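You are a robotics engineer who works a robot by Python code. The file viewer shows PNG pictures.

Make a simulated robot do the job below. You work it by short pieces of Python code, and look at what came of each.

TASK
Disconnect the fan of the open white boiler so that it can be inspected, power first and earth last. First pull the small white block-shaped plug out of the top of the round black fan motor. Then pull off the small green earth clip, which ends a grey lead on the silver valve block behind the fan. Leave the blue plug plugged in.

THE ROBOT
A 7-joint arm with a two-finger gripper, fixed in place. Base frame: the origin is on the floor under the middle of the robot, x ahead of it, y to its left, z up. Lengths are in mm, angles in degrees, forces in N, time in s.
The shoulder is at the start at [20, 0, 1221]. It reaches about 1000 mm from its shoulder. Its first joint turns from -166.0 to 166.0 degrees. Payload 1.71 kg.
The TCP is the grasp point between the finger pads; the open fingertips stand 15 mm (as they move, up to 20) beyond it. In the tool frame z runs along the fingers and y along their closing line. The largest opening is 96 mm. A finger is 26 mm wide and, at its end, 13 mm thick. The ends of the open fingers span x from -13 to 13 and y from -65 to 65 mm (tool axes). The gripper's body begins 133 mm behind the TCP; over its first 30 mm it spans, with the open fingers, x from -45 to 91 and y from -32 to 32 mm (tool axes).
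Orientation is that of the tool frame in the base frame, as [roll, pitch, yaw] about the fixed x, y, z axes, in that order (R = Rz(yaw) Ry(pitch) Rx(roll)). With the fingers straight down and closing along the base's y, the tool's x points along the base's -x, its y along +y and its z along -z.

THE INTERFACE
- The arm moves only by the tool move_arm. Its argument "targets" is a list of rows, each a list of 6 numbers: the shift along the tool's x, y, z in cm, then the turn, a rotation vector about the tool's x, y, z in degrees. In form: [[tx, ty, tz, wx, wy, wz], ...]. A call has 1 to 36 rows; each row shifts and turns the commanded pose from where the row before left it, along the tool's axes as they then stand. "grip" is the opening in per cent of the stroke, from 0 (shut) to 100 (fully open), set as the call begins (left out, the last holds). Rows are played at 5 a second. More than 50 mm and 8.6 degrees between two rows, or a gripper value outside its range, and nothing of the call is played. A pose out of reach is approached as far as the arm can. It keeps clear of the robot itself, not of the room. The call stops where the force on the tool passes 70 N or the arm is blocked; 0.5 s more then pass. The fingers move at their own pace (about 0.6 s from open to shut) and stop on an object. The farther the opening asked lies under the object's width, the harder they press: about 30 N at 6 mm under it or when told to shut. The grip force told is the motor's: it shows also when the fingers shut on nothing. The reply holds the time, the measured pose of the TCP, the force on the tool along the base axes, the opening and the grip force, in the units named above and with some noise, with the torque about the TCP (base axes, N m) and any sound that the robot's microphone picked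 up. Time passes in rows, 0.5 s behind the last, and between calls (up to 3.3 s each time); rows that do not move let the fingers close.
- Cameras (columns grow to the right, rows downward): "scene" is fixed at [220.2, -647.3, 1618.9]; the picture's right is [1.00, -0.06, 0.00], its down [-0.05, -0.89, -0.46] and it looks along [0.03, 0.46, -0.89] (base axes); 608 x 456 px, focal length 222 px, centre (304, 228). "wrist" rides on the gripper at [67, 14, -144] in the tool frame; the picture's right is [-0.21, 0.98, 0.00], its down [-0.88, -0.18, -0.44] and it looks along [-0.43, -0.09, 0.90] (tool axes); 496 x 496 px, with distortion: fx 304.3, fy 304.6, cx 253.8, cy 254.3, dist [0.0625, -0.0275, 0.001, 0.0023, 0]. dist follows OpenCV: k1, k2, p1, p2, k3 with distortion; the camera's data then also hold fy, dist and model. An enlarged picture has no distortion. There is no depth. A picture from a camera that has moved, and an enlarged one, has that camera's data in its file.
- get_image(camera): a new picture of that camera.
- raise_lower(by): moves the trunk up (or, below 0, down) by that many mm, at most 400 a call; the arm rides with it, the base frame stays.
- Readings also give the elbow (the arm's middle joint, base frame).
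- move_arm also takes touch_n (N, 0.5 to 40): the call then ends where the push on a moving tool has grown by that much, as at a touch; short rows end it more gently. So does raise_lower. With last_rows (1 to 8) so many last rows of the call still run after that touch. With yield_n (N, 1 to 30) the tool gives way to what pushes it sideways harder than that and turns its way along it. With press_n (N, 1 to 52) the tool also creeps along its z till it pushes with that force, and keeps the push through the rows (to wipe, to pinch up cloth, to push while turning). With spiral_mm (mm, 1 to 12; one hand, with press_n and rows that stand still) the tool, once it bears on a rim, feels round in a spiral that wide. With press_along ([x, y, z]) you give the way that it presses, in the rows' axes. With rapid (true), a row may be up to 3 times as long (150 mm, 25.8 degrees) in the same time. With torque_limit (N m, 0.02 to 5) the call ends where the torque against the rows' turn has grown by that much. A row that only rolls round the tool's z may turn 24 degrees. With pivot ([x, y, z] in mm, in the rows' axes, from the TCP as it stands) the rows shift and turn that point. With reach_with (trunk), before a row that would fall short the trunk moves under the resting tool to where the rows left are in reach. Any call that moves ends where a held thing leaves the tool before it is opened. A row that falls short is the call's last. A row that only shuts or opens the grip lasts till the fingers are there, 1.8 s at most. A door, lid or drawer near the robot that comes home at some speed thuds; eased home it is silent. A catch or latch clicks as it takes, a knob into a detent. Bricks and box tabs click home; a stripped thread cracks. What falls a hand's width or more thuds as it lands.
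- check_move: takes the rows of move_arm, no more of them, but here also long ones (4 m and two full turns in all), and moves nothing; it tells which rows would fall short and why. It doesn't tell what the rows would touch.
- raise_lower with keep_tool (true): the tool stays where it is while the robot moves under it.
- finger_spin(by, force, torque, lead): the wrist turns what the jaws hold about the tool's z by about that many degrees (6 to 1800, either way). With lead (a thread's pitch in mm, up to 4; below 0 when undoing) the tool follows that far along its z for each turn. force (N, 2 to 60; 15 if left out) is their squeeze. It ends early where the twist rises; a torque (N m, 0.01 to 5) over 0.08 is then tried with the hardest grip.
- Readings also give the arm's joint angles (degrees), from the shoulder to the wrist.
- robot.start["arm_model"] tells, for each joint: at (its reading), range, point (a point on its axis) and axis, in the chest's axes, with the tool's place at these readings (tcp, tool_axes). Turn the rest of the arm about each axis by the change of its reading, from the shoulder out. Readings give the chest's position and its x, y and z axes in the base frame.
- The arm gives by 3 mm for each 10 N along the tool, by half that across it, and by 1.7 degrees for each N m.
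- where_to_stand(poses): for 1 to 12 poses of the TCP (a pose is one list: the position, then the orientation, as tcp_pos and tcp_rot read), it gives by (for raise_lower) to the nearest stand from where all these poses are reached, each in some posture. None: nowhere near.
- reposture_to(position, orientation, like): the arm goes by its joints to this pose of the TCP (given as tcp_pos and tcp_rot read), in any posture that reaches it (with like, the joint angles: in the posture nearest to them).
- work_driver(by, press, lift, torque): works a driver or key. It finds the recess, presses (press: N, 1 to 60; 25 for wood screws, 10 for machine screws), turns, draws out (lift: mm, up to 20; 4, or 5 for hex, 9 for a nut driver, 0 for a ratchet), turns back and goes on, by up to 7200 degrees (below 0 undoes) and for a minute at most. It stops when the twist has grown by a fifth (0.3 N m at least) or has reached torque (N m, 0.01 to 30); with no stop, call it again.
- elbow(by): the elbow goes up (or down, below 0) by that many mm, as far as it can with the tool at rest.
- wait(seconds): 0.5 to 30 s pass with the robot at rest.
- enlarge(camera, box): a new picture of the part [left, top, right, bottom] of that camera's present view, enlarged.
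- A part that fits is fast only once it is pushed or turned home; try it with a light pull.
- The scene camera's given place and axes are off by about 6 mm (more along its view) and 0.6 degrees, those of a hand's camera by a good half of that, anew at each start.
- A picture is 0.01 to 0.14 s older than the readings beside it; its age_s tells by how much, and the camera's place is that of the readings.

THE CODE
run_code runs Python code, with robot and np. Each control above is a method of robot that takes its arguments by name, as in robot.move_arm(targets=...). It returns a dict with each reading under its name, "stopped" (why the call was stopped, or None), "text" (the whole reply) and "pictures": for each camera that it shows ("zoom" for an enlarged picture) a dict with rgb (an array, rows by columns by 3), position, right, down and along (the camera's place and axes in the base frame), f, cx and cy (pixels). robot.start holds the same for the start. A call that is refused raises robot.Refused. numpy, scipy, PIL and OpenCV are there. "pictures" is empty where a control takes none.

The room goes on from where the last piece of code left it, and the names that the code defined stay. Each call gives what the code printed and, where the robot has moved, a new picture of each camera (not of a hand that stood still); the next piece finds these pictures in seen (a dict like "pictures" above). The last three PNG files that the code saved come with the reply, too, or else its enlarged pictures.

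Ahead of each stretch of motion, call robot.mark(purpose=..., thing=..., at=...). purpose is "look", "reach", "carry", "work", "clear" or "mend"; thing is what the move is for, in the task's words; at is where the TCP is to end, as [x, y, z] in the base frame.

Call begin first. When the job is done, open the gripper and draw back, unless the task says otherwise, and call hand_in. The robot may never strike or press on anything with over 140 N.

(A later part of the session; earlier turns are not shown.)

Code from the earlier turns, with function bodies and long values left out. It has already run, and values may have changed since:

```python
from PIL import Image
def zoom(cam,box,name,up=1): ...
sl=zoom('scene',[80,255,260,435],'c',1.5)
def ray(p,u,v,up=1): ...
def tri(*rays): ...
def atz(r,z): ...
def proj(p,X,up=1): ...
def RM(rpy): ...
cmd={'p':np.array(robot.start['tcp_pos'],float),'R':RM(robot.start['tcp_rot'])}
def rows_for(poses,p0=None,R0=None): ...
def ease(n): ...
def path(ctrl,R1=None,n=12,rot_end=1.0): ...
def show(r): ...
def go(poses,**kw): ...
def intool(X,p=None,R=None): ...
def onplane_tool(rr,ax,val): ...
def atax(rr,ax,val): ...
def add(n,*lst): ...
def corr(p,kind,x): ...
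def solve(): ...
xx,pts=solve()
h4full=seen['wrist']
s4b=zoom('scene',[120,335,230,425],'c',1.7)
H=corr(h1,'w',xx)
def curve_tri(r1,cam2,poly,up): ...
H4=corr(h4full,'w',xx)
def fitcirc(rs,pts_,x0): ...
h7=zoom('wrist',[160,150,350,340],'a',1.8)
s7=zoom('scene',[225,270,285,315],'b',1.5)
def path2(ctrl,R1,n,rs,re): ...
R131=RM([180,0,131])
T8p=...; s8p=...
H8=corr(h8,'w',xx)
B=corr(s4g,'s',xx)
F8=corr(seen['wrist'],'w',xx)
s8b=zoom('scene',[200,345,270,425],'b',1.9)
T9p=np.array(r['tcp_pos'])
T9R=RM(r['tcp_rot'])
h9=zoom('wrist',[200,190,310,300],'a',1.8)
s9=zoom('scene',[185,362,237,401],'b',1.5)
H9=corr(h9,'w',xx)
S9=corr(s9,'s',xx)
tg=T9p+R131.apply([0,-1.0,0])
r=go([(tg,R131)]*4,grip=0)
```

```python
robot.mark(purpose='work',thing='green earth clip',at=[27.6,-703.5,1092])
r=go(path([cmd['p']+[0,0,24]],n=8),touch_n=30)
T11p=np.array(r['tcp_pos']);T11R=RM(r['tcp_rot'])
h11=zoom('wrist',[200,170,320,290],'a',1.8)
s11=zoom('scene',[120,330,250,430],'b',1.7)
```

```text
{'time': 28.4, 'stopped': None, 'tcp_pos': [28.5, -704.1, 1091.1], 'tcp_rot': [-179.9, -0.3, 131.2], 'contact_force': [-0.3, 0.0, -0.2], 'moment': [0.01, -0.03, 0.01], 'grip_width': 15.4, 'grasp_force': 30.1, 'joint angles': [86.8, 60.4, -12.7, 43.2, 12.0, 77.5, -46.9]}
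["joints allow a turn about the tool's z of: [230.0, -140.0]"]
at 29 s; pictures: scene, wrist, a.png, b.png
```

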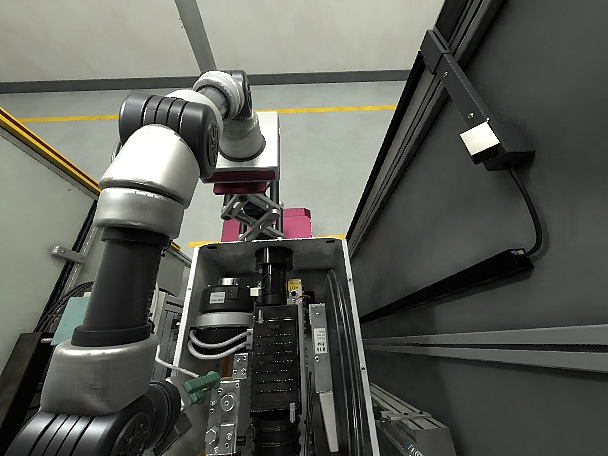

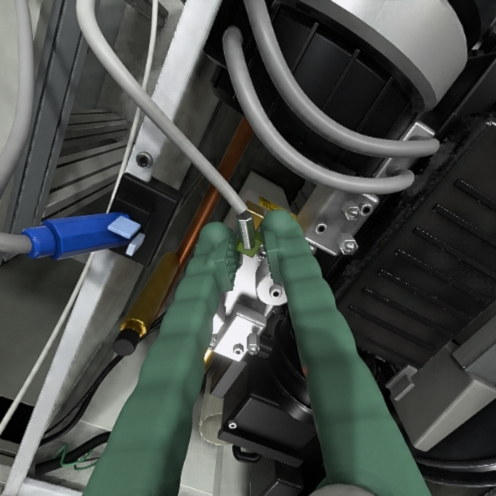

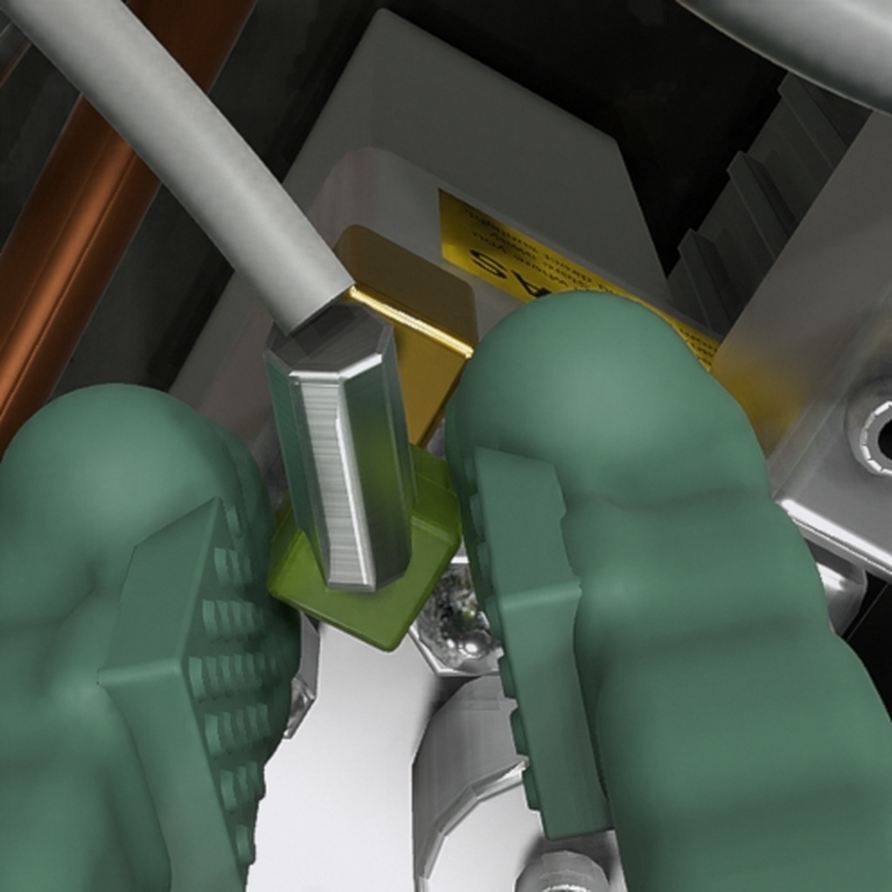

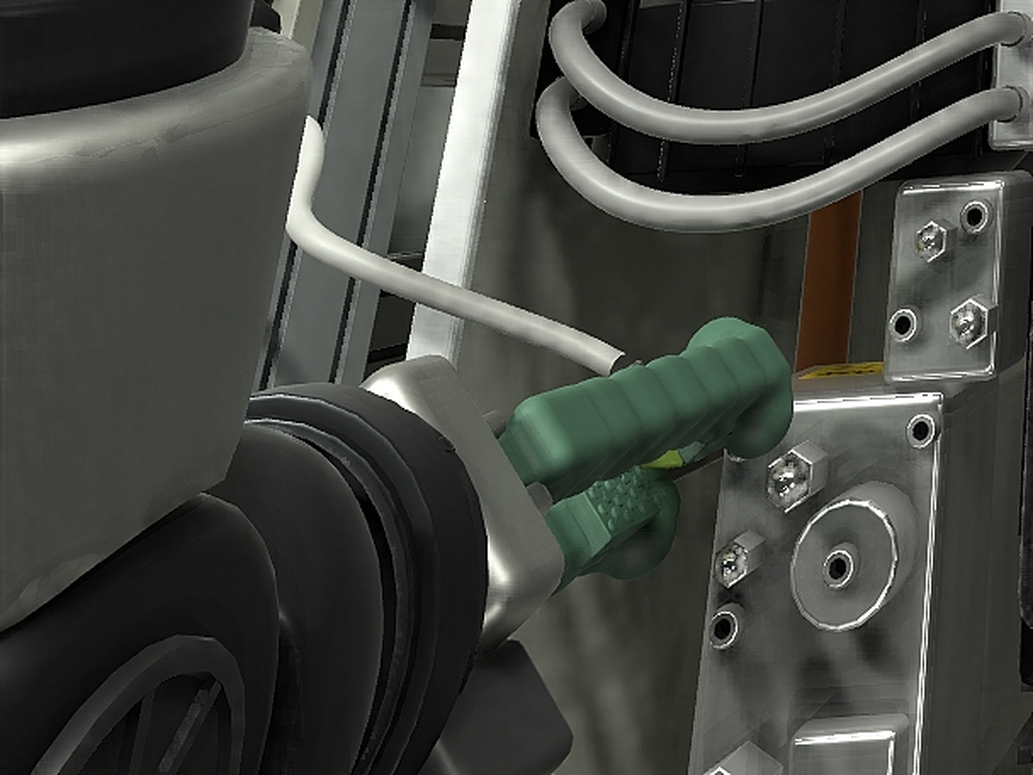

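```python
def save(p,name,up,box=None,g=1.0):
    im=Image.fromarray(((p['rgb']/255.)**g*255).astype(np.uint8))
    if box: im=im.crop(box)
    im.resize((int(im.width*up),int(im.height*up)),Image.LANCZOS).save(name+'.png')
save(h4full,'a',4,(0,270,260,496))
save(F8,'b',3.5,(0,0,300,270))
h11v=zoom('wrist',[190,200,360,370],'c',2)
```

```text
at 29 s; pictures: a.png, b.png, c.png
```

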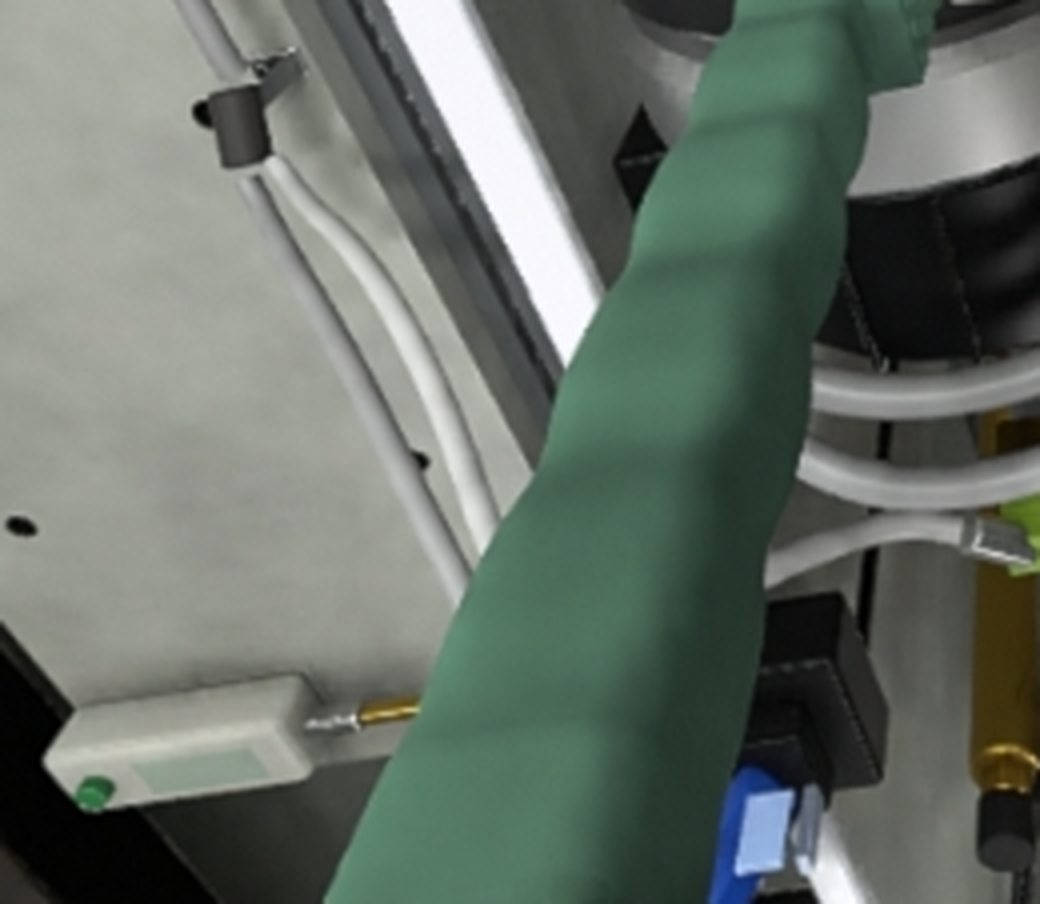

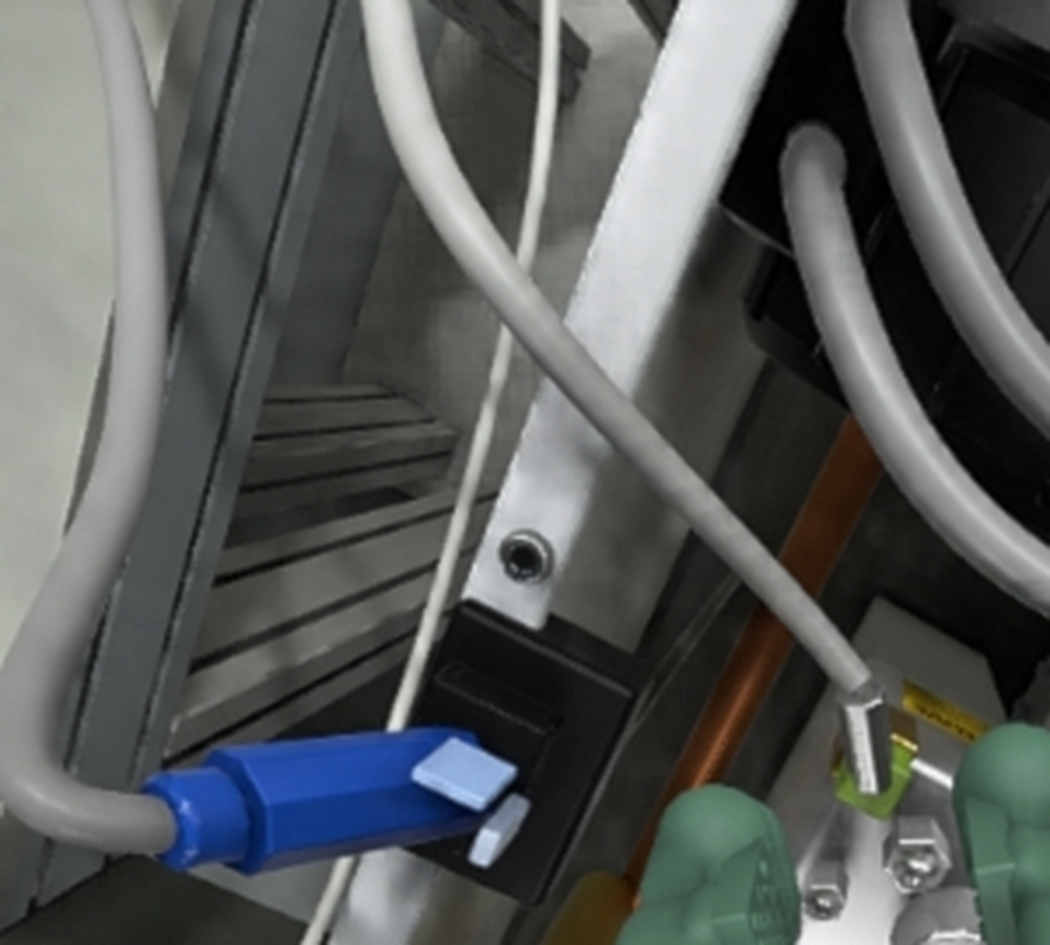

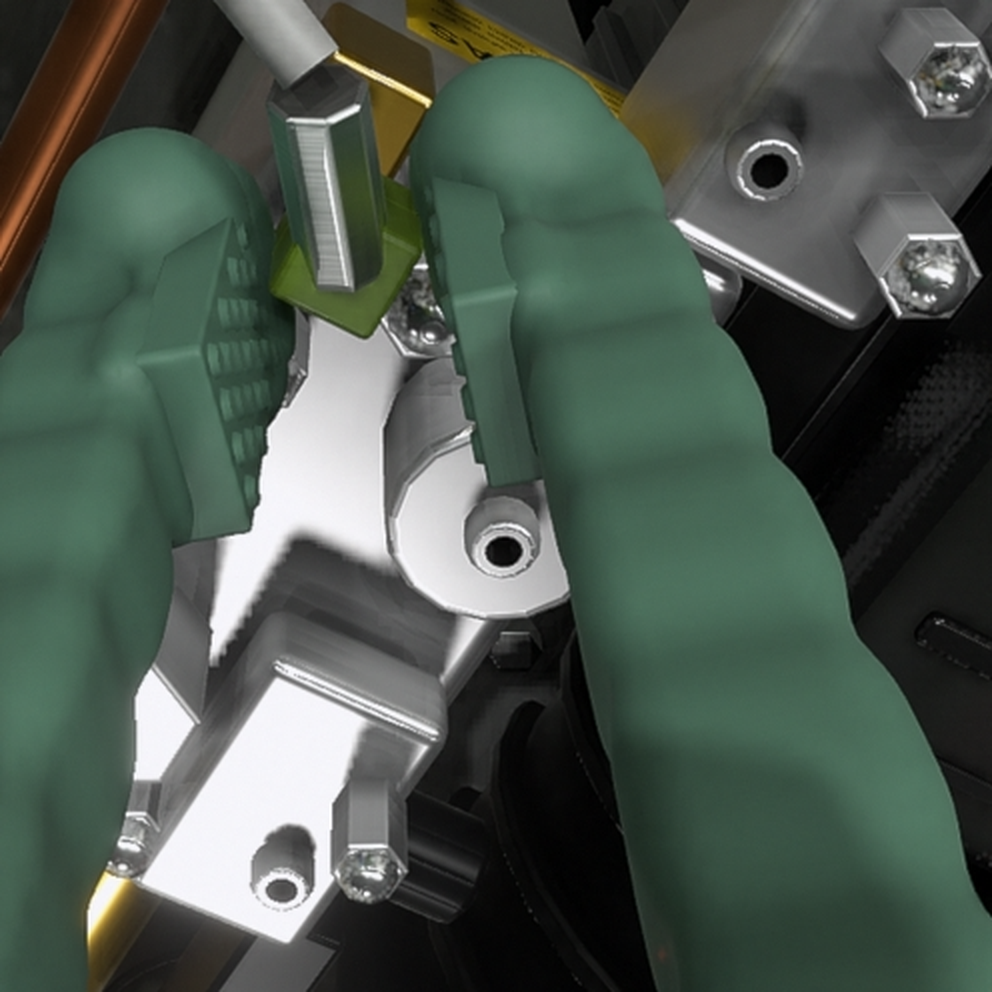

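```python
C=corr(s4b,'s',xx)
poly8=[(385,0),(400,90),(440,180),(510,290),(600,400),(700,510),(780,600),(855,685)]
poly4=np.array([(275,165),(305,205),(350,245),(395,310),(435,390),(465,480),(490,545)])+[0,270*4]
sc=[(258,125),(270,148),(300,130),(335,98),(370,82),(392,110),(393,160),(405,205),(440,232),(480,248),(550,268),(620,290),(700,318),(755,342)]
for b in sc:
    print(b,curve_tri(ray(C,*b,1.7),H4,poly4,4),curve_tri(ray(C,*b,1.7),F8,poly8,3.5))
SL=corr(sl,'s',xx)
print('table holes',tri(ray(SL,353,171,1.5),ray(H,17,200)),tri(ray(SL,348,220,1.5),ray(H,39,228)),tri(ray(SL,92,382,1.5),ray(H,33,389)))
V=corr(h11v,'w',xx);S8b=corr(s8b,'s',xx)
print('boss ring',tri(ray(V,503,551,2),ray(S8b,485,633,1.9)))
print('blk2 ring',tri(ray(V,769,172,2),ray(S8b,577,291,1.9)))
print('blk2 hex',tri(ray(V,935,277,2),ray(S8b,668,292,1.9)))
print('blk2 corner',tri(ray(V,675,220,2),ray(S8b,556,370,1.9)))
print('blk3 corner',tri(ray(V,436,742,2),ray(S8b,580,840,1.9)))
for n,b in [('corner+x+y',(632,390)),('edge -x',(305,640)),('edge +x',(610,700)),('ring',(325,716)),('ring2',(601,440))]: print(n,atz(ray(S8b,*b,1.9),1030))
print('blk corner -x+y',tri(ray(H9,385,72,1.8),ray(corr(h11,'w',xx),370,148,1.8)))
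for tgt in ([46,-745,1075],[46,-745,1055],[50,-762,1055],[50,-762,1090]):
    print(tgt,robot.check_move(targets=rows_for([(np.array(tgt,float),R131)]))['text'])
```

```text
(258, 125) (array([-186.1, -631.4,  951. ]), np.float64(0.03)) (array([ -10.1, -638. , 1238.8]), np.float64(2.32))
(270, 148) (array([-172.8, -637.8,  964.4]), np.float64(0.03)) (array([ -16.3, -639.6, 1223.8]), np.float64(0.42))
(300, 130) (array([-154.9, -633.8,  982.1]), np.float64(0.03)) (array([ -28.4, -637.8, 1195.6]), np.float64(1.48))
(335, 98) (array([-134.7, -626.6, 1003.1]), np.float64(0.12)) (array([ -42.1, -634.5, 1163.2]), np.float64(4.02))
(370, 82) (array([-110.8, -624. , 1030.1]), np.float64(0.09)) (array([ -59.7, -632.1, 1121. ]), np.float64(5.44))
(392, 110) (array([ -85.3, -631.6, 1063. ]), np.float64(0.05)) (array([ -83.3, -633.9, 1066.3]), np.float64(2.29))
(393, 160) (array([ -68.7, -642.6, 1088.5]), np.float64(0.21)) (array([ -76.3, -642.6, 1074.1]), np.float64(0.05))
(405, 205) (array([ -71.9, -651.4, 1079.9]), np.float64(3.5)) (array([ -43.8, -651.4, 1125.1]), np.float64(0.07))
(440, 232) (array([ -70.4, -656.4, 1074.7]), np.float64(8.45)) (array([  -1.3, -654.6, 1189.9]), np.float64(0.23))
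(480, 248) (array([ -66.8, -658.9, 1071.9]), np.float64(13.44)) (array([-1.1000e+00, -6.5810e+02,  1.1742e+03]), np.float64(0.37))
(550, 268) (array([ -58.9, -661.3, 1069.5]), np.float64(21.83)) (array([   3.9, -663.5, 1154.8]), np.float64(0.02))
(620, 290) (array([ -50.2, -663.5, 1068.4]), np.float64(30.48)) (array([ -10.7, -672.1, 1087.3]), np.float64(0.01))
(700, 318) (array([ -39.4, -665.7, 1068.6]), np.float64(40.63)) (array([ -15.7, -683. , 1026.3]), np.float64(0.02))
(755, 342) (array([ -31.7, -667.6, 1069.3]), np.float64(47.9)) (array([  10.8, -686.3, 1057.4]), np.float64(0.2))
table holes (array([-263.9, -493.5,  895. ]), [0.3, 0.3]) (array([-253.5, -532.4,  899.8]), [0.3, 0.3]) (array([-225.7, -641.2, 1077.2]), [19.6, 19.6])
boss ring (array([  65.5, -736.5, 1055.3]), [1.6, 1.6])
blk2 ring (array([  72.7, -685.5, 1037.8]), [1.4, 1.4])
blk2 hex (array([  93. , -685.3, 1046.9]), [2.0, 2.0])
blk2 corner (array([  68.5, -698.4, 1031.8]), [2.2, 2.2])
blk3 corner (array([  80.5, -772.9, 1040.3]), [0.8, 0.8])
corner+x+y [  82.8 -704.9 1030. ]
edge -x [  23.3 -741.5 1030. ]
edge +x [  82.5 -754.  1030. ]
ring [  28.7 -753.3 1030. ]
ring2 [  77.3 -712.8 1030. ]
blk corner -x+y (array([  18.4, -686.1, 1029.5]), [0.3, 0.3])
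[46, -745, 1075] would fall short: row 1 (row 1: the arm is stretched; short by 13.0 mm and 0.0 degrees; no clear posture reaches the last pose from here; it does with the tool turned by [-15.0, 1.0, 0.0] degrees about the base axes; with reach_with the robot looks for a place from which the rows are in reach)
[46, -745, 1055] would fall short: row 1 (row 1: the arm is stretched; short by 11.0 mm and 0.0 degrees; no clear posture reaches the last pose from here; it does with the tool turned by [-15.0, 1.0, 0.0] degrees about the base axes; with reach_with the robot looks for a place from which the rows are in reach)
[50, -762, 1055] would fall short: row 1 (row 1: the arm is stretched; short by 33.0 mm and 0.0 degrees; no clear posture reaches the last pose from here; it does with the tool turned by [-23.0, -20.0, 0.0] degrees about the base axes; with reach_with the robot looks for a place from which the rows are in reach)
[50, -762, 1090] would fall short: row 1 (row 1: the arm is stretched; short by 32.0 mm and 0.0 degrees; no clear posture reaches the last pose from here; it does with the tool turned by [-23.0, -20.0, 0.0] degrees about the base axes; with reach_with the robot looks for a place from which the rows are in reach)
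at 29 s; pictures: scene, wrist
```

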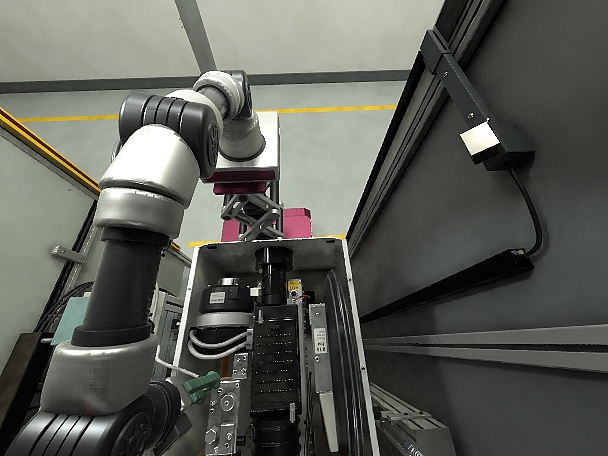

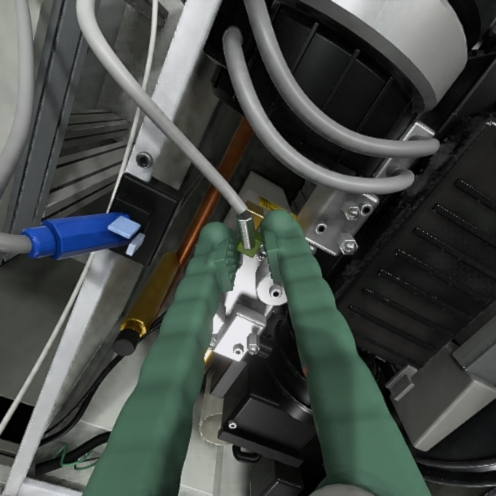

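```python
H7=corr(h7,'w',xx);S7=corr(s7,'s',xx);SP8=corr(s8p,'s',xx)
for n,a,b in [('+x-y',(366,514),(508,385)),('+x+y',(508,503),(508,278)),('bot +x+y',(545,468),(540,272))]:
    print(n,tri(ray(H7,*a,1.8),ray(S7,*b,1.5)))
for n,a,b in [('-x-y',(337,338),(406,350)),('-x+y',(480,315),(403,267)),('+x+y',(508,503),(490,265)),('+x-y',(366,514),(495,346))]:
    print(n,tri(ray(H7,*a,1.8),ray(SP8,*b,1.5)))
q=zoom('scene',[238,272,278,302],'a',1.6)
q2=zoom('wrist',[40,0,290,250],'b',2)
q3=zoom('wrist',[90,140,290,340],'c',2)
for nm in 'abc':
    im=np.array(Image.open(nm+'.png')).astype(float)/255
    Image.fromarray((im**0.65*255).astype(np.uint8)).save(nm+'.png')
```

```text
+x-y (array([ 113.5, -524. , 1020.3]), [0.6, 0.6])
+x+y (array([ 113.5, -506.8, 1024.2]), [0.6, 0.6])
bot +x+y (array([ 116.7, -502.3, 1009.8]), [0.1, 0.1])
-x-y (array([  92.4, -522.8, 1015.6]), [0.5, 0.5])
-x+y (array([  91.6, -505.4, 1020.3]), [0.9, 0.9])
+x+y (array([ 112.7, -506.8, 1025.8]), [0.4, 0.4])
+x-y (array([ 113.5, -524. , 1020.3]), [0.6, 0.6])
at 29 s; pictures: a.png, b.png, c.png
```

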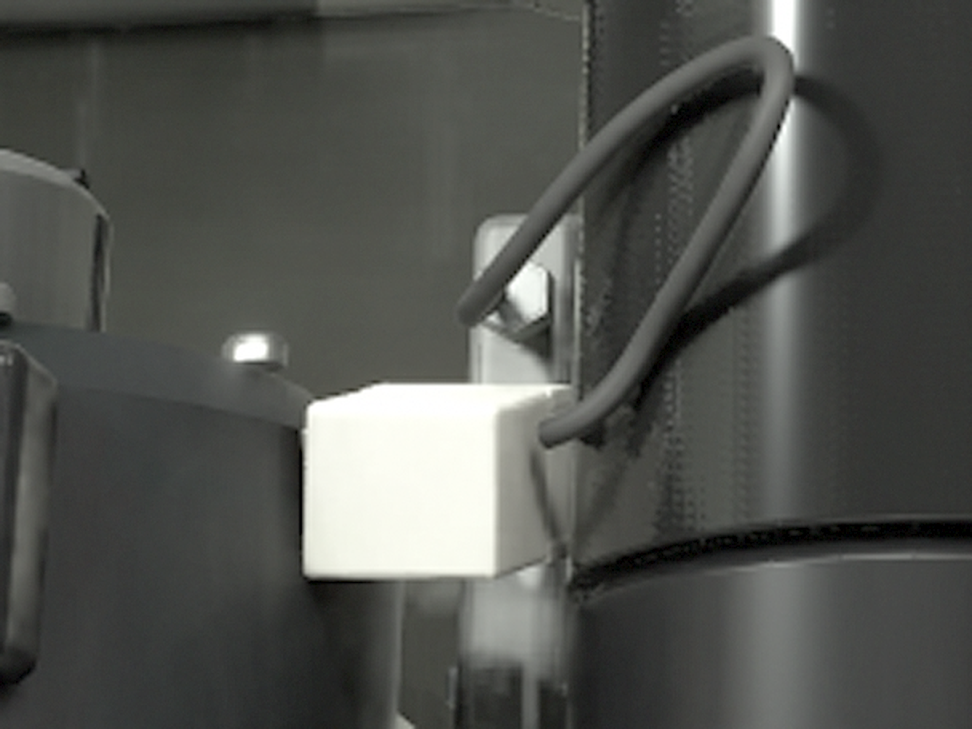

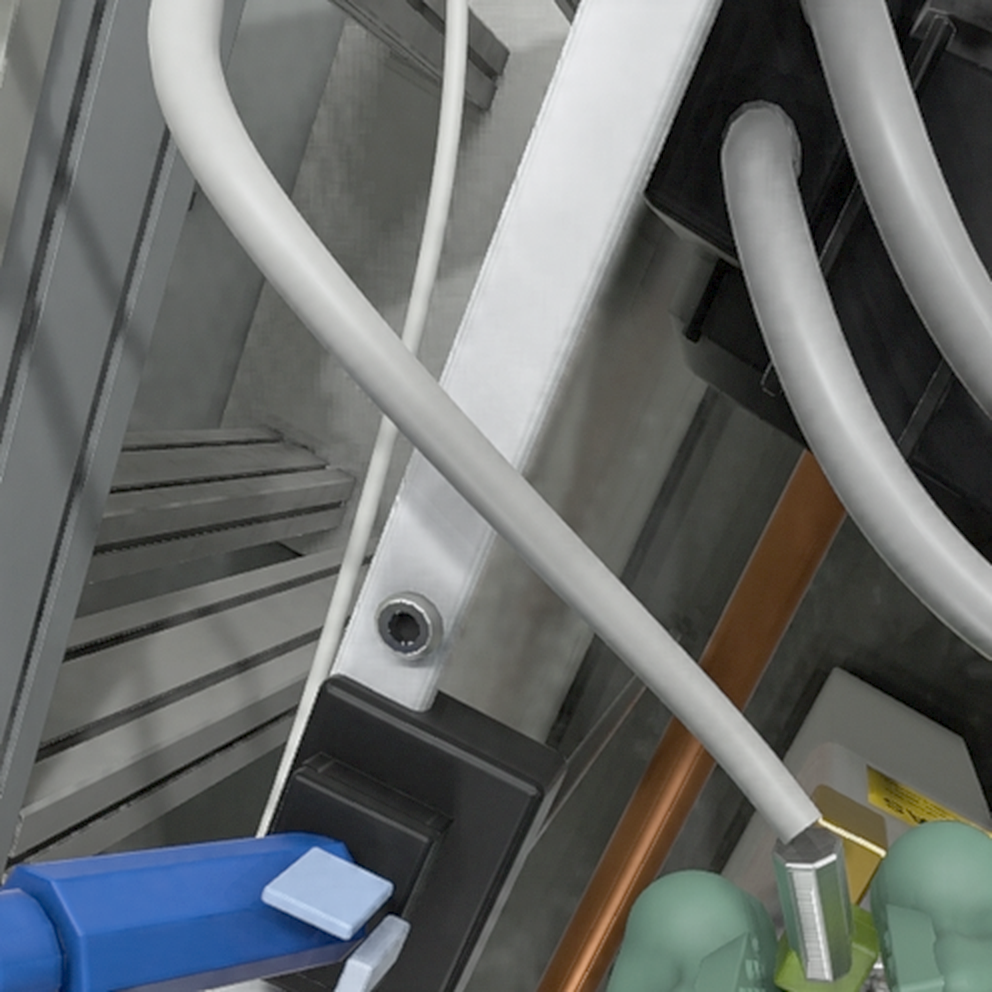

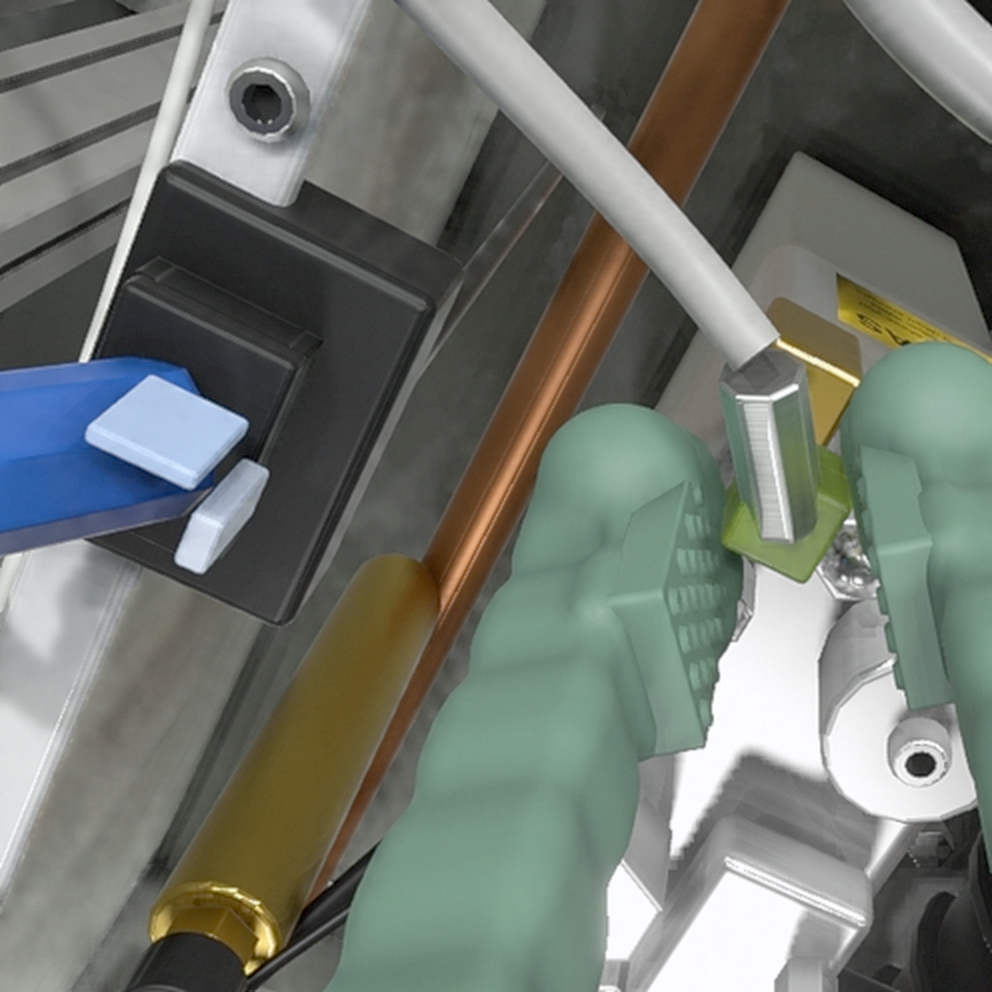

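```python
cmd['p']=T11p.copy()
R92=RM([180,0,92])
ps=path2([[10,-688,1098],[2,-681,1098],[2,-681,1085],[2,-681,1046]],R92,14,0.0,0.52)
hose=np.array([(-20,-638,1066),(-5,-647.7,1073),(12.2,-653.3,1077.3),(28.5,-655.8,1076.2),(46.7,-654.2,1073.6),(64.7,-647.5,1072.5)])
hp=np.vstack([np.linspace(a,b,10) for a,b in zip(hose[:-1],hose[1:])])
def boxd(P,lo,hi): return np.linalg.norm(np.maximum(0,np.maximum(np.array(lo)-P,P-np.array(hi))),axis=1).min()
def clear(p,R,w):
    g=np.array([(a,s*b,c) for a in np.linspace(-13,13,7) for s in(-1,1) for b in np.linspace(w/2,w/2+17,4) for c in np.linspace(20,-80,26)])
    P=p+R.apply(g)
    return [round(float(v),1) for v in (np.linalg.norm(P[:,None]-hp[None],axis=2).min()-5, boxd(P,(-46,-745,1050),(-17.5,-702,1077)),boxd(P,(-48,-900,900),(-36,-400,1076)),boxd(P,(21,-710,1000),(35,-697,1045)))]
for (p,R),row in zip(ps,rows_for(ps)): print(p.round(),R.as_euler('xyz',degrees=True)[2].round(),clear(p,R,15.4),round(np.linalg.norm(row[3:]),1))
print('open',clear(*ps[-1],24))
```

```text
[  28. -703. 1091.] 130.0 [17.5, 18.0, 36.5, 26.4] 0.5
[  26. -702. 1092.] 128.0 [15.8, 15.6, 34.1, 27.2] 2.0
[  22. -698. 1093.] 124.0 [13.6, 11.8, 30.3, 28.3] 4.1
[  17. -694. 1095.] 118.0 [11.1, 9.8, 25.6, 29.5] 6.7
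[  12. -690. 1095.] 109.0 [8.8, 7.5, 20.4, 30.0] 8.7
[   6. -685. 1092.] 100.0 [7.0, 1.8, 15.9, 27.2] 9.1
[   3. -682. 1085.] 93.0 [7.4, 5.5, 14.2, 19.9] 7.0
[   3. -681. 1076.] 92.0 [6.9, 6.7, 13.4, 11.9] 0.8
[   2. -681. 1068.] 92.0 [6.7, 7.0, 13.0, 4.9] 0.0
[   2. -681. 1061.] 92.0 [6.6, 7.1, 12.9, 3.6] 0.0
[   2. -681. 1055.] 92.0 [6.7, 7.1, 12.9, 3.7] 0.0
[   2. -681. 1050.] 92.0 [6.7, 7.1, 12.9, 3.7] 0.0
[   2. -681. 1047.] 92.0 [6.6, 7.1, 12.9, 3.7] 0.0
[   2. -681. 1046.] 92.0 [6.7, 7.1, 12.9, 3.7] 0.0
open [6.5, 7.0, 8.6, 3.7]
at 29 s; pictures: none, as the robot has not moved
```

```python
ps=path2([[16,-686,1100],[3,-680,1100],[2,-680,1088],[2,-680,1048]],R92,17,0.0,0.5)
for (p,R),row in zip(ps,rows_for(ps)): print(p.round(),R.as_euler('xyz',degrees=True)[2].round(),clear(p,R,15.4),round(np.linalg.norm(row[3:]),1))
robot.mark(purpose='carry',thing='green earth clip',at=[2,-680,1048])
r=go(ps,touch_n=4)
T12p=np.array(r['tcp_pos']);T12R=RM(r['tcp_rot'])
h12=zoom('wrist',[110,120,350,360],'a',2)
s12=zoom('scene',[150,335,250,410],'b',1.7)
```

```text
[  28. -704. 1091.] 131.0 [17.6, 18.4, 36.9, 26.4] 0.4
[  27. -702. 1092.] 129.0 [16.2, 17.1, 35.6, 27.1] 1.3
[  25. -699. 1093.] 127.0 [14.3, 15.0, 33.5, 28.3] 2.7
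[  22. -696. 1095.] 122.0 [11.9, 12.6, 30.6, 29.6] 4.4
[  19. -692. 1096.] 116.0 [9.7, 12.2, 27.0, 30.9] 6.2
[  14. -688. 1097.] 108.0 [7.8, 10.1, 23.0, 31.5] 7.5
[  10. -684. 1095.] 101.0 [6.5, 5.2, 18.8, 30.1] 7.8
[   6. -682. 1090.] 94.0 [6.4, 5.4, 16.1, 25.3] 6.5
[   4. -681. 1083.] 92.0 [6.1, 7.4, 14.6, 18.8] 2.2
[   3. -680. 1077.] 92.0 [5.7, 7.9, 13.6, 12.3] 0.0
[   2. -680. 1070.] 92.0 [5.8, 8.0, 13.2, 6.7] 0.0
[   2. -680. 1064.] 92.0 [5.6, 8.1, 13.0, 4.6] 0.0
[   2. -680. 1059.] 92.0 [5.7, 8.1, 12.9, 4.7] 0.0
[   2. -680. 1054.] 92.0 [5.8, 8.1, 12.9, 4.7] 0.0
[   2. -680. 1051.] 92.0 [5.7, 8.1, 12.9, 4.7] 0.0
[   2. -680. 1049.] 92.0 [5.6, 8.1, 12.9, 4.7] 0.0
[   2. -680. 1048.] 92.0 [5.6, 8.1, 12.9, 4.7] 0.0
{'time': 32.7, 'stopped': None, 'tcp_pos': [1.1, -679.6, 1048.2], 'tcp_rot': [-179.8, 0.0, 92.1], 'contact_force': [-0.6, 0.4, 0.6], 'moment': [-0.01, 0.01, 0.04], 'grip_width': 15.4, 'grasp_force': 28.9, 'joint angles': [84.8, 57.9, -19.4, 57.8, 18.7, 67.1, -15.0]}
["joints allow a turn about the tool's z of: [200.0, -180.0]"]
at 34 s; pictures: scene, wrist, a.png, b.png
```

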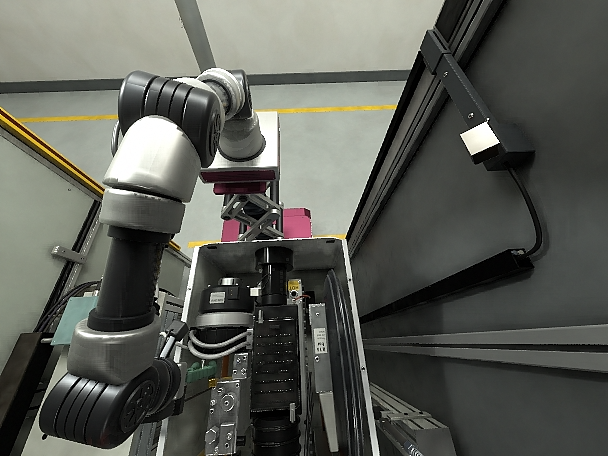

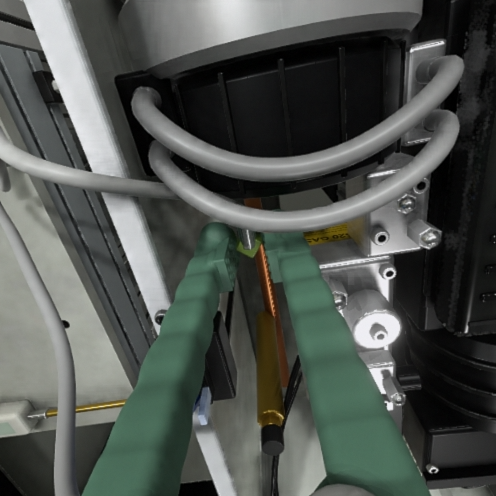

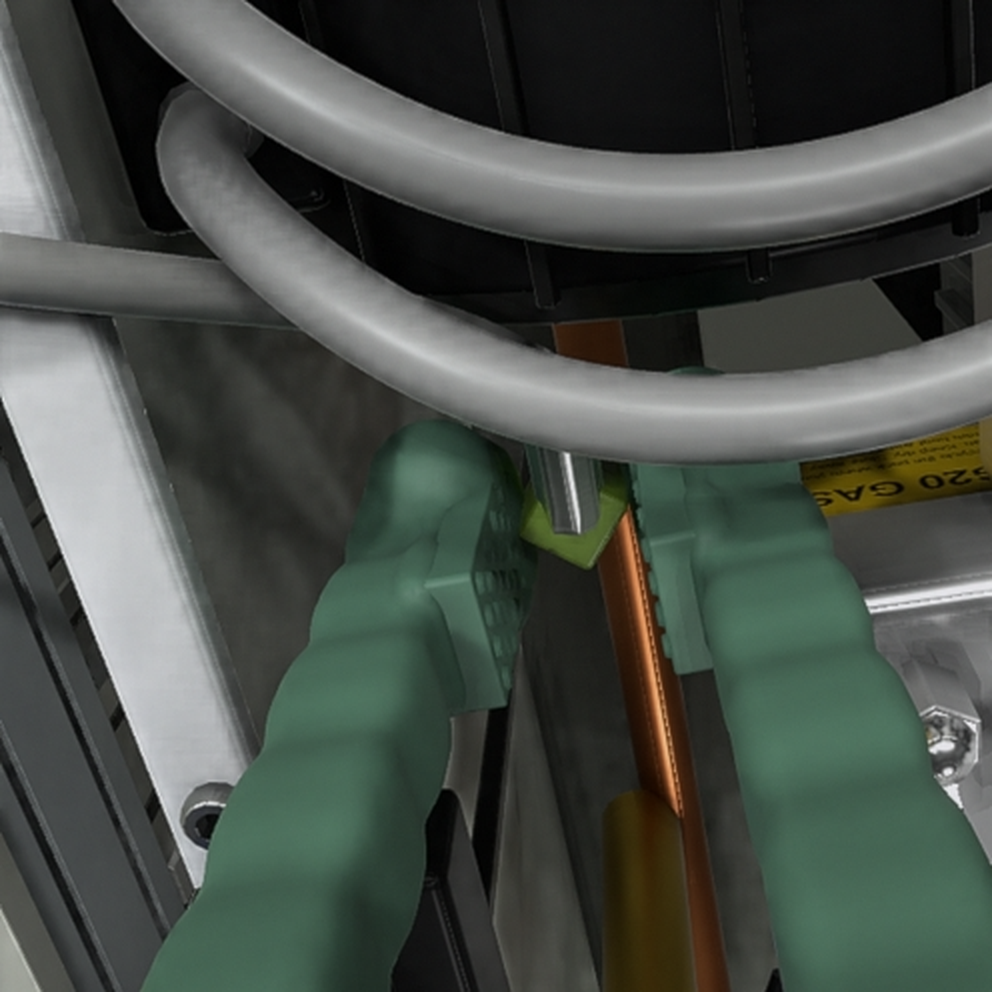

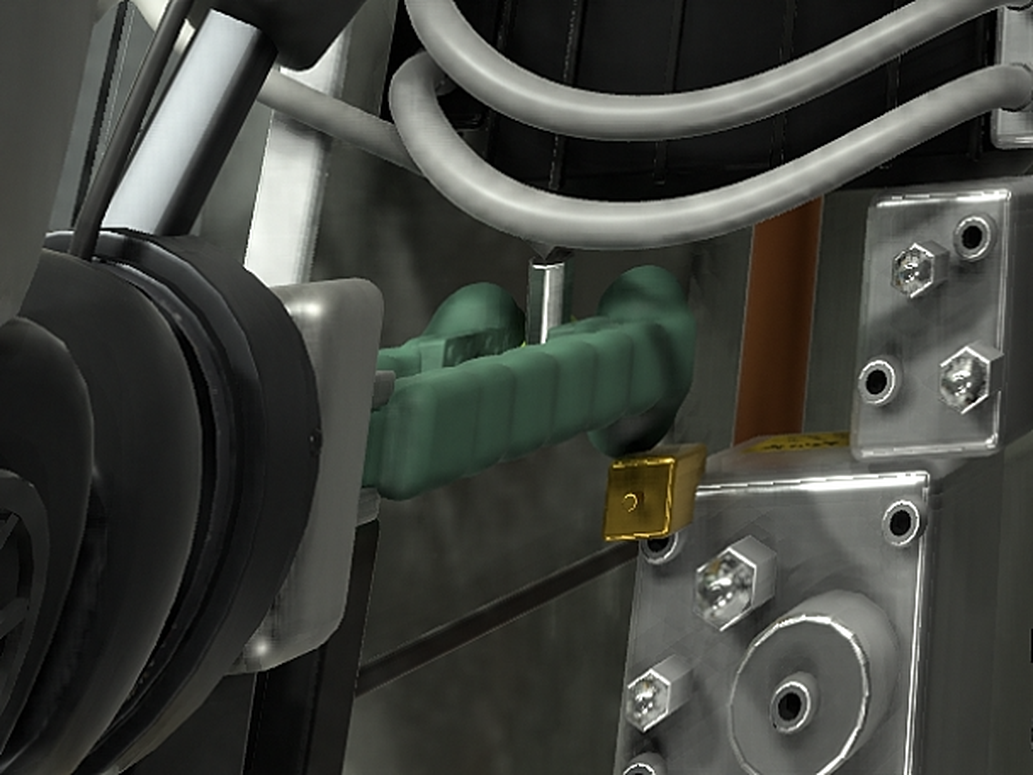

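```python
robot.mark(purpose='clear',thing='green earth clip',at=[1.5,-680,1048])
r=go([(cmd['p'].copy(),R92)]*3,grip=26)
h13=zoom('wrist',[110,120,350,360],'a',2)
s13=zoom('scene',[150,335,250,410],'b',1.7)
```

```text
{'time': 35.0, 'stopped': None, 'tcp_pos': [1.2, -679.3, 1048.2], 'tcp_rot': [-179.8, 0.0, 92.1], 'contact_force': [-0.7, 0.0, 0.2], 'moment': [-0.03, -0.03, 0.01], 'grip_width': 24.3, 'grasp_force': 0.1, 'joint angles': [84.7, 57.8, -19.4, 57.9, 18.7, 67.0, -15.0]}
['mean force: [-0.24, -0.3, 0.01]', "joints allow a turn about the tool's z of: [200.0, -180.0]"]
at 35 s; pictures: scene, wrist, a.png, b.png
```

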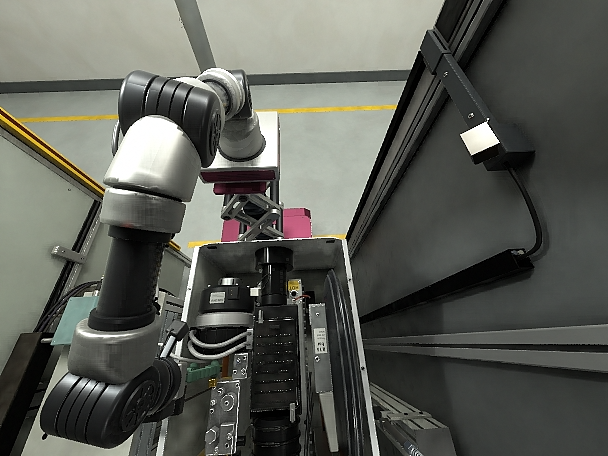

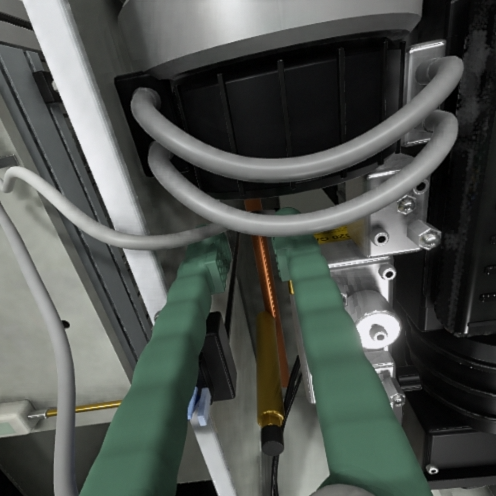

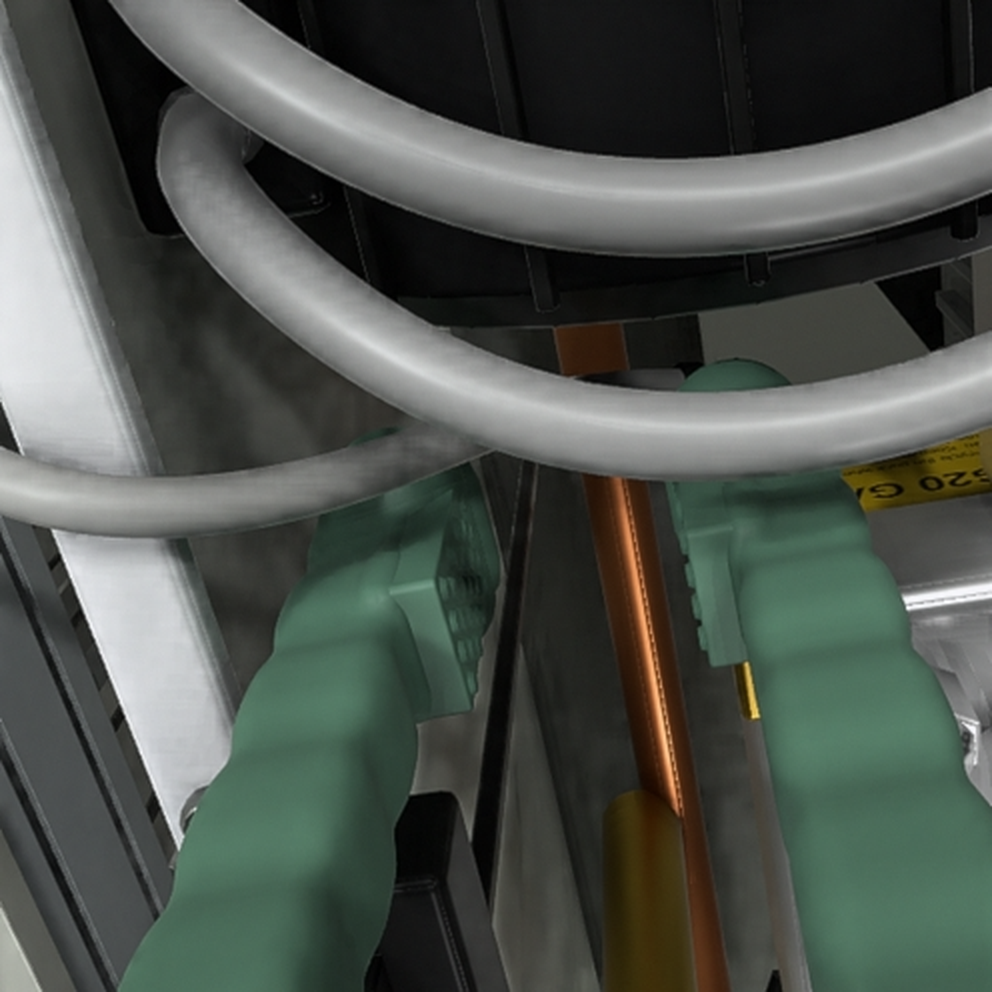

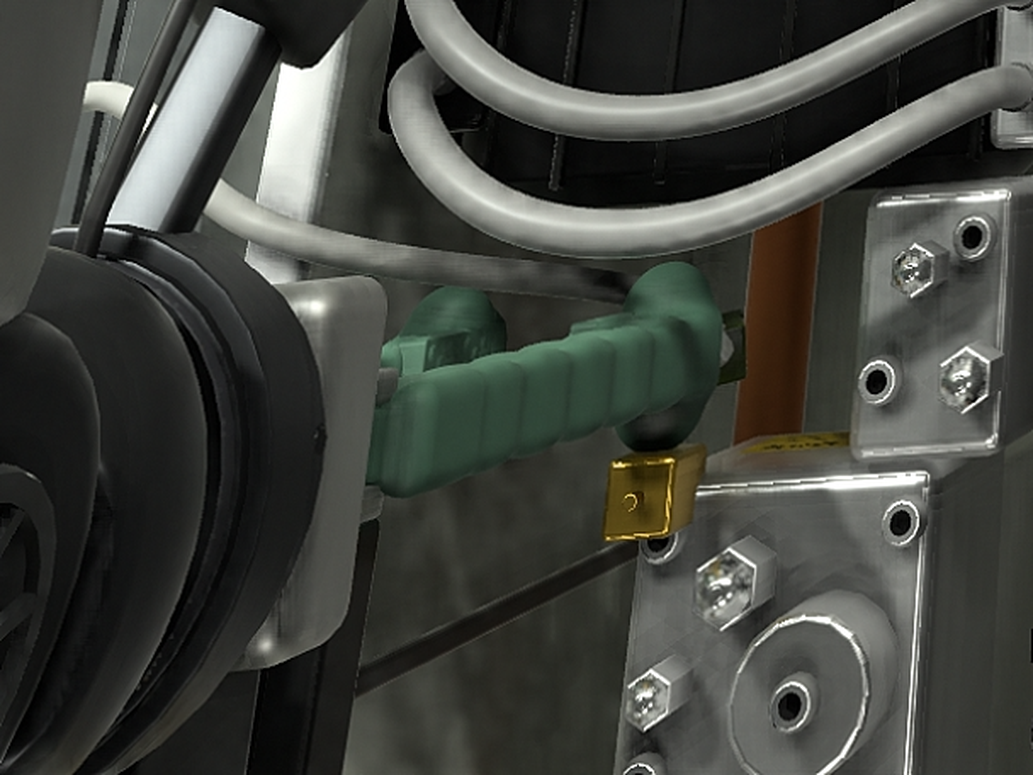

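```python
H13=corr(h13,'w',xx);S13=corr(s13,'s',xx)
poly=[(0,485),(80,503),(170,508),(260,498),(350,472),(440,443),(520,415),(580,392),(690,378)]
for b in [(230,205),(280,233),(340,252),(400,263),(460,272),(520,279),(580,283),(620,288)]:
    X,e=curve_tri(ray(S13,*b,1.7),H13,poly,2); print(b,X,e,intool(X,T12p,T12R))
```

```text
(230, 205) [ -49.1 -646.3 1078.9] 0.12 [ 35.1 -49.1 -30.5]
(280, 233) [ -40.1 -651.9 1074.9] 0.09 [ 29.2 -40.3 -26.6]
(340, 252) [ -30.8 -656.1 1067.8] 0.04 [ 24.7 -31.1 -19.5]
(400, 263) [ -23.  -659.1 1057.2] 0.09 [ 21.4 -23.4  -8.9]
(460, 272) [ -15.1 -661.8 1045.7] 0.06 [ 18.4 -15.5   2.6]
(520, 279) [  -7.  -664.3 1033.7] 0.1 [15.6 -7.5 14.5]
(580, 283) [   1.8 -666.2 1022.4] 0.06 [13.4  1.3 25.8]
(620, 288) [   8.8 -667.8 1016.9] 0.05 [11.5  8.2 31.3]
at 35 s; pictures: none, as the robot has not moved
```

```python
cmd['p']=np.array(r['tcp_pos'])
robot.mark(purpose='clear',thing='green earth clip',at=[20,-590,1215])
full=path([[1.5,-684,1075],[2,-685,1150],[2,-680,1200],[20,-590,1215]],n=16)
k=next(i for i,(p,_) in enumerate(full) if p[2]>1130)
print(np.round([p for p,_ in full]),k)
for p,R in full[:k+1]: print(clear(p,R,24.3))
ck=robot.check_move(targets=rows_for(full))['text'];print(ck)
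if 'every row' in ck:
    r=go(full[:k+1])
    if not r['stopped']: r=go(full[k+1:],grip=100)
    f1=zoom('scene',[120,330,260,435],'a',1.7)
    f2=zoom('wrist',[150,210,350,410],'b',2)
    f3=zoom('scene',[195,265,295,340],'c',1.5)
```

```text
[[ 1.000e+00 -6.800e+02  1.050e+03]
 [ 1.000e+00 -6.800e+02  1.057e+03]
 [ 1.000e+00 -6.810e+02  1.067e+03]
 [ 2.000e+00 -6.820e+02  1.081e+03]
 [ 2.000e+00 -6.820e+02  1.097e+03]
 [ 2.000e+00 -6.810e+02  1.116e+03]
 [ 3.000e+00 -6.780e+02  1.136e+03]
 [ 4.000e+00 -6.730e+02  1.156e+03]
 [ 6.000e+00 -6.640e+02  1.174e+03]
 [ 8.000e+00 -6.510e+02  1.189e+03]
 [ 1.100e+01 -6.360e+02  1.200e+03]
 [ 1.400e+01 -6.210e+02  1.207e+03]
 [ 1.600e+01 -6.080e+02  1.211e+03]
 [ 1.800e+01 -5.990e+02  1.213e+03]
 [ 2.000e+01 -5.920e+02  1.215e+03]
 [ 2.000e+01 -5.900e+02  1.215e+03]] 6
[5.1, 8.3, 7.6, 5.2]
[5.8, 7.5, 7.7, 4.3]
[6.7, 6.6, 7.8, 4.1]
[7.4, 6.0, 7.9, 16.2]
[7.5, 5.9, 8.3, 32.6]
[18.0, 20.3, 21.8, 51.2]
[35.4, 40.1, 40.9, 71.2]
every row is in reach
{'time': 36.9, 'stopped': None, 'tcp_pos': [3.5, -678.6, 1136.5], 'tcp_rot': [-179.8, 0.1, 92.1], 'contact_force': [0.4, -0.4, 0.0], 'moment': [0.0, 0.02, 0.01], 'grip_width': 24.3, 'grasp_force': 0.0, 'joint angles': [85.1, 53.6, -20.2, 51.3, 17.4, 77.5, -13.4]}
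["joints allow a turn about the tool's z of: [200.0, -180.0]"]
{'time': 39.2, 'stopped': None, 'tcp_pos': [20.3, -589.8, 1214.0], 'tcp_rot': [-179.7, 0.1, 92.1], 'contact_force': [-0.6, -0.7, -0.6], 'moment': [0.0, -0.01, 0.01], 'grip_width': 95.5, 'grasp_force': 0.0, 'joint angles': [79.0, 35.2, -22.5, 73.4, 14.0, 74.0, -13.8]}
["joints allow a turn about the tool's z of: [210.0, -200.0]"]
at 39 s; pictures: scene, wrist, a.png, b.png, c.png
```

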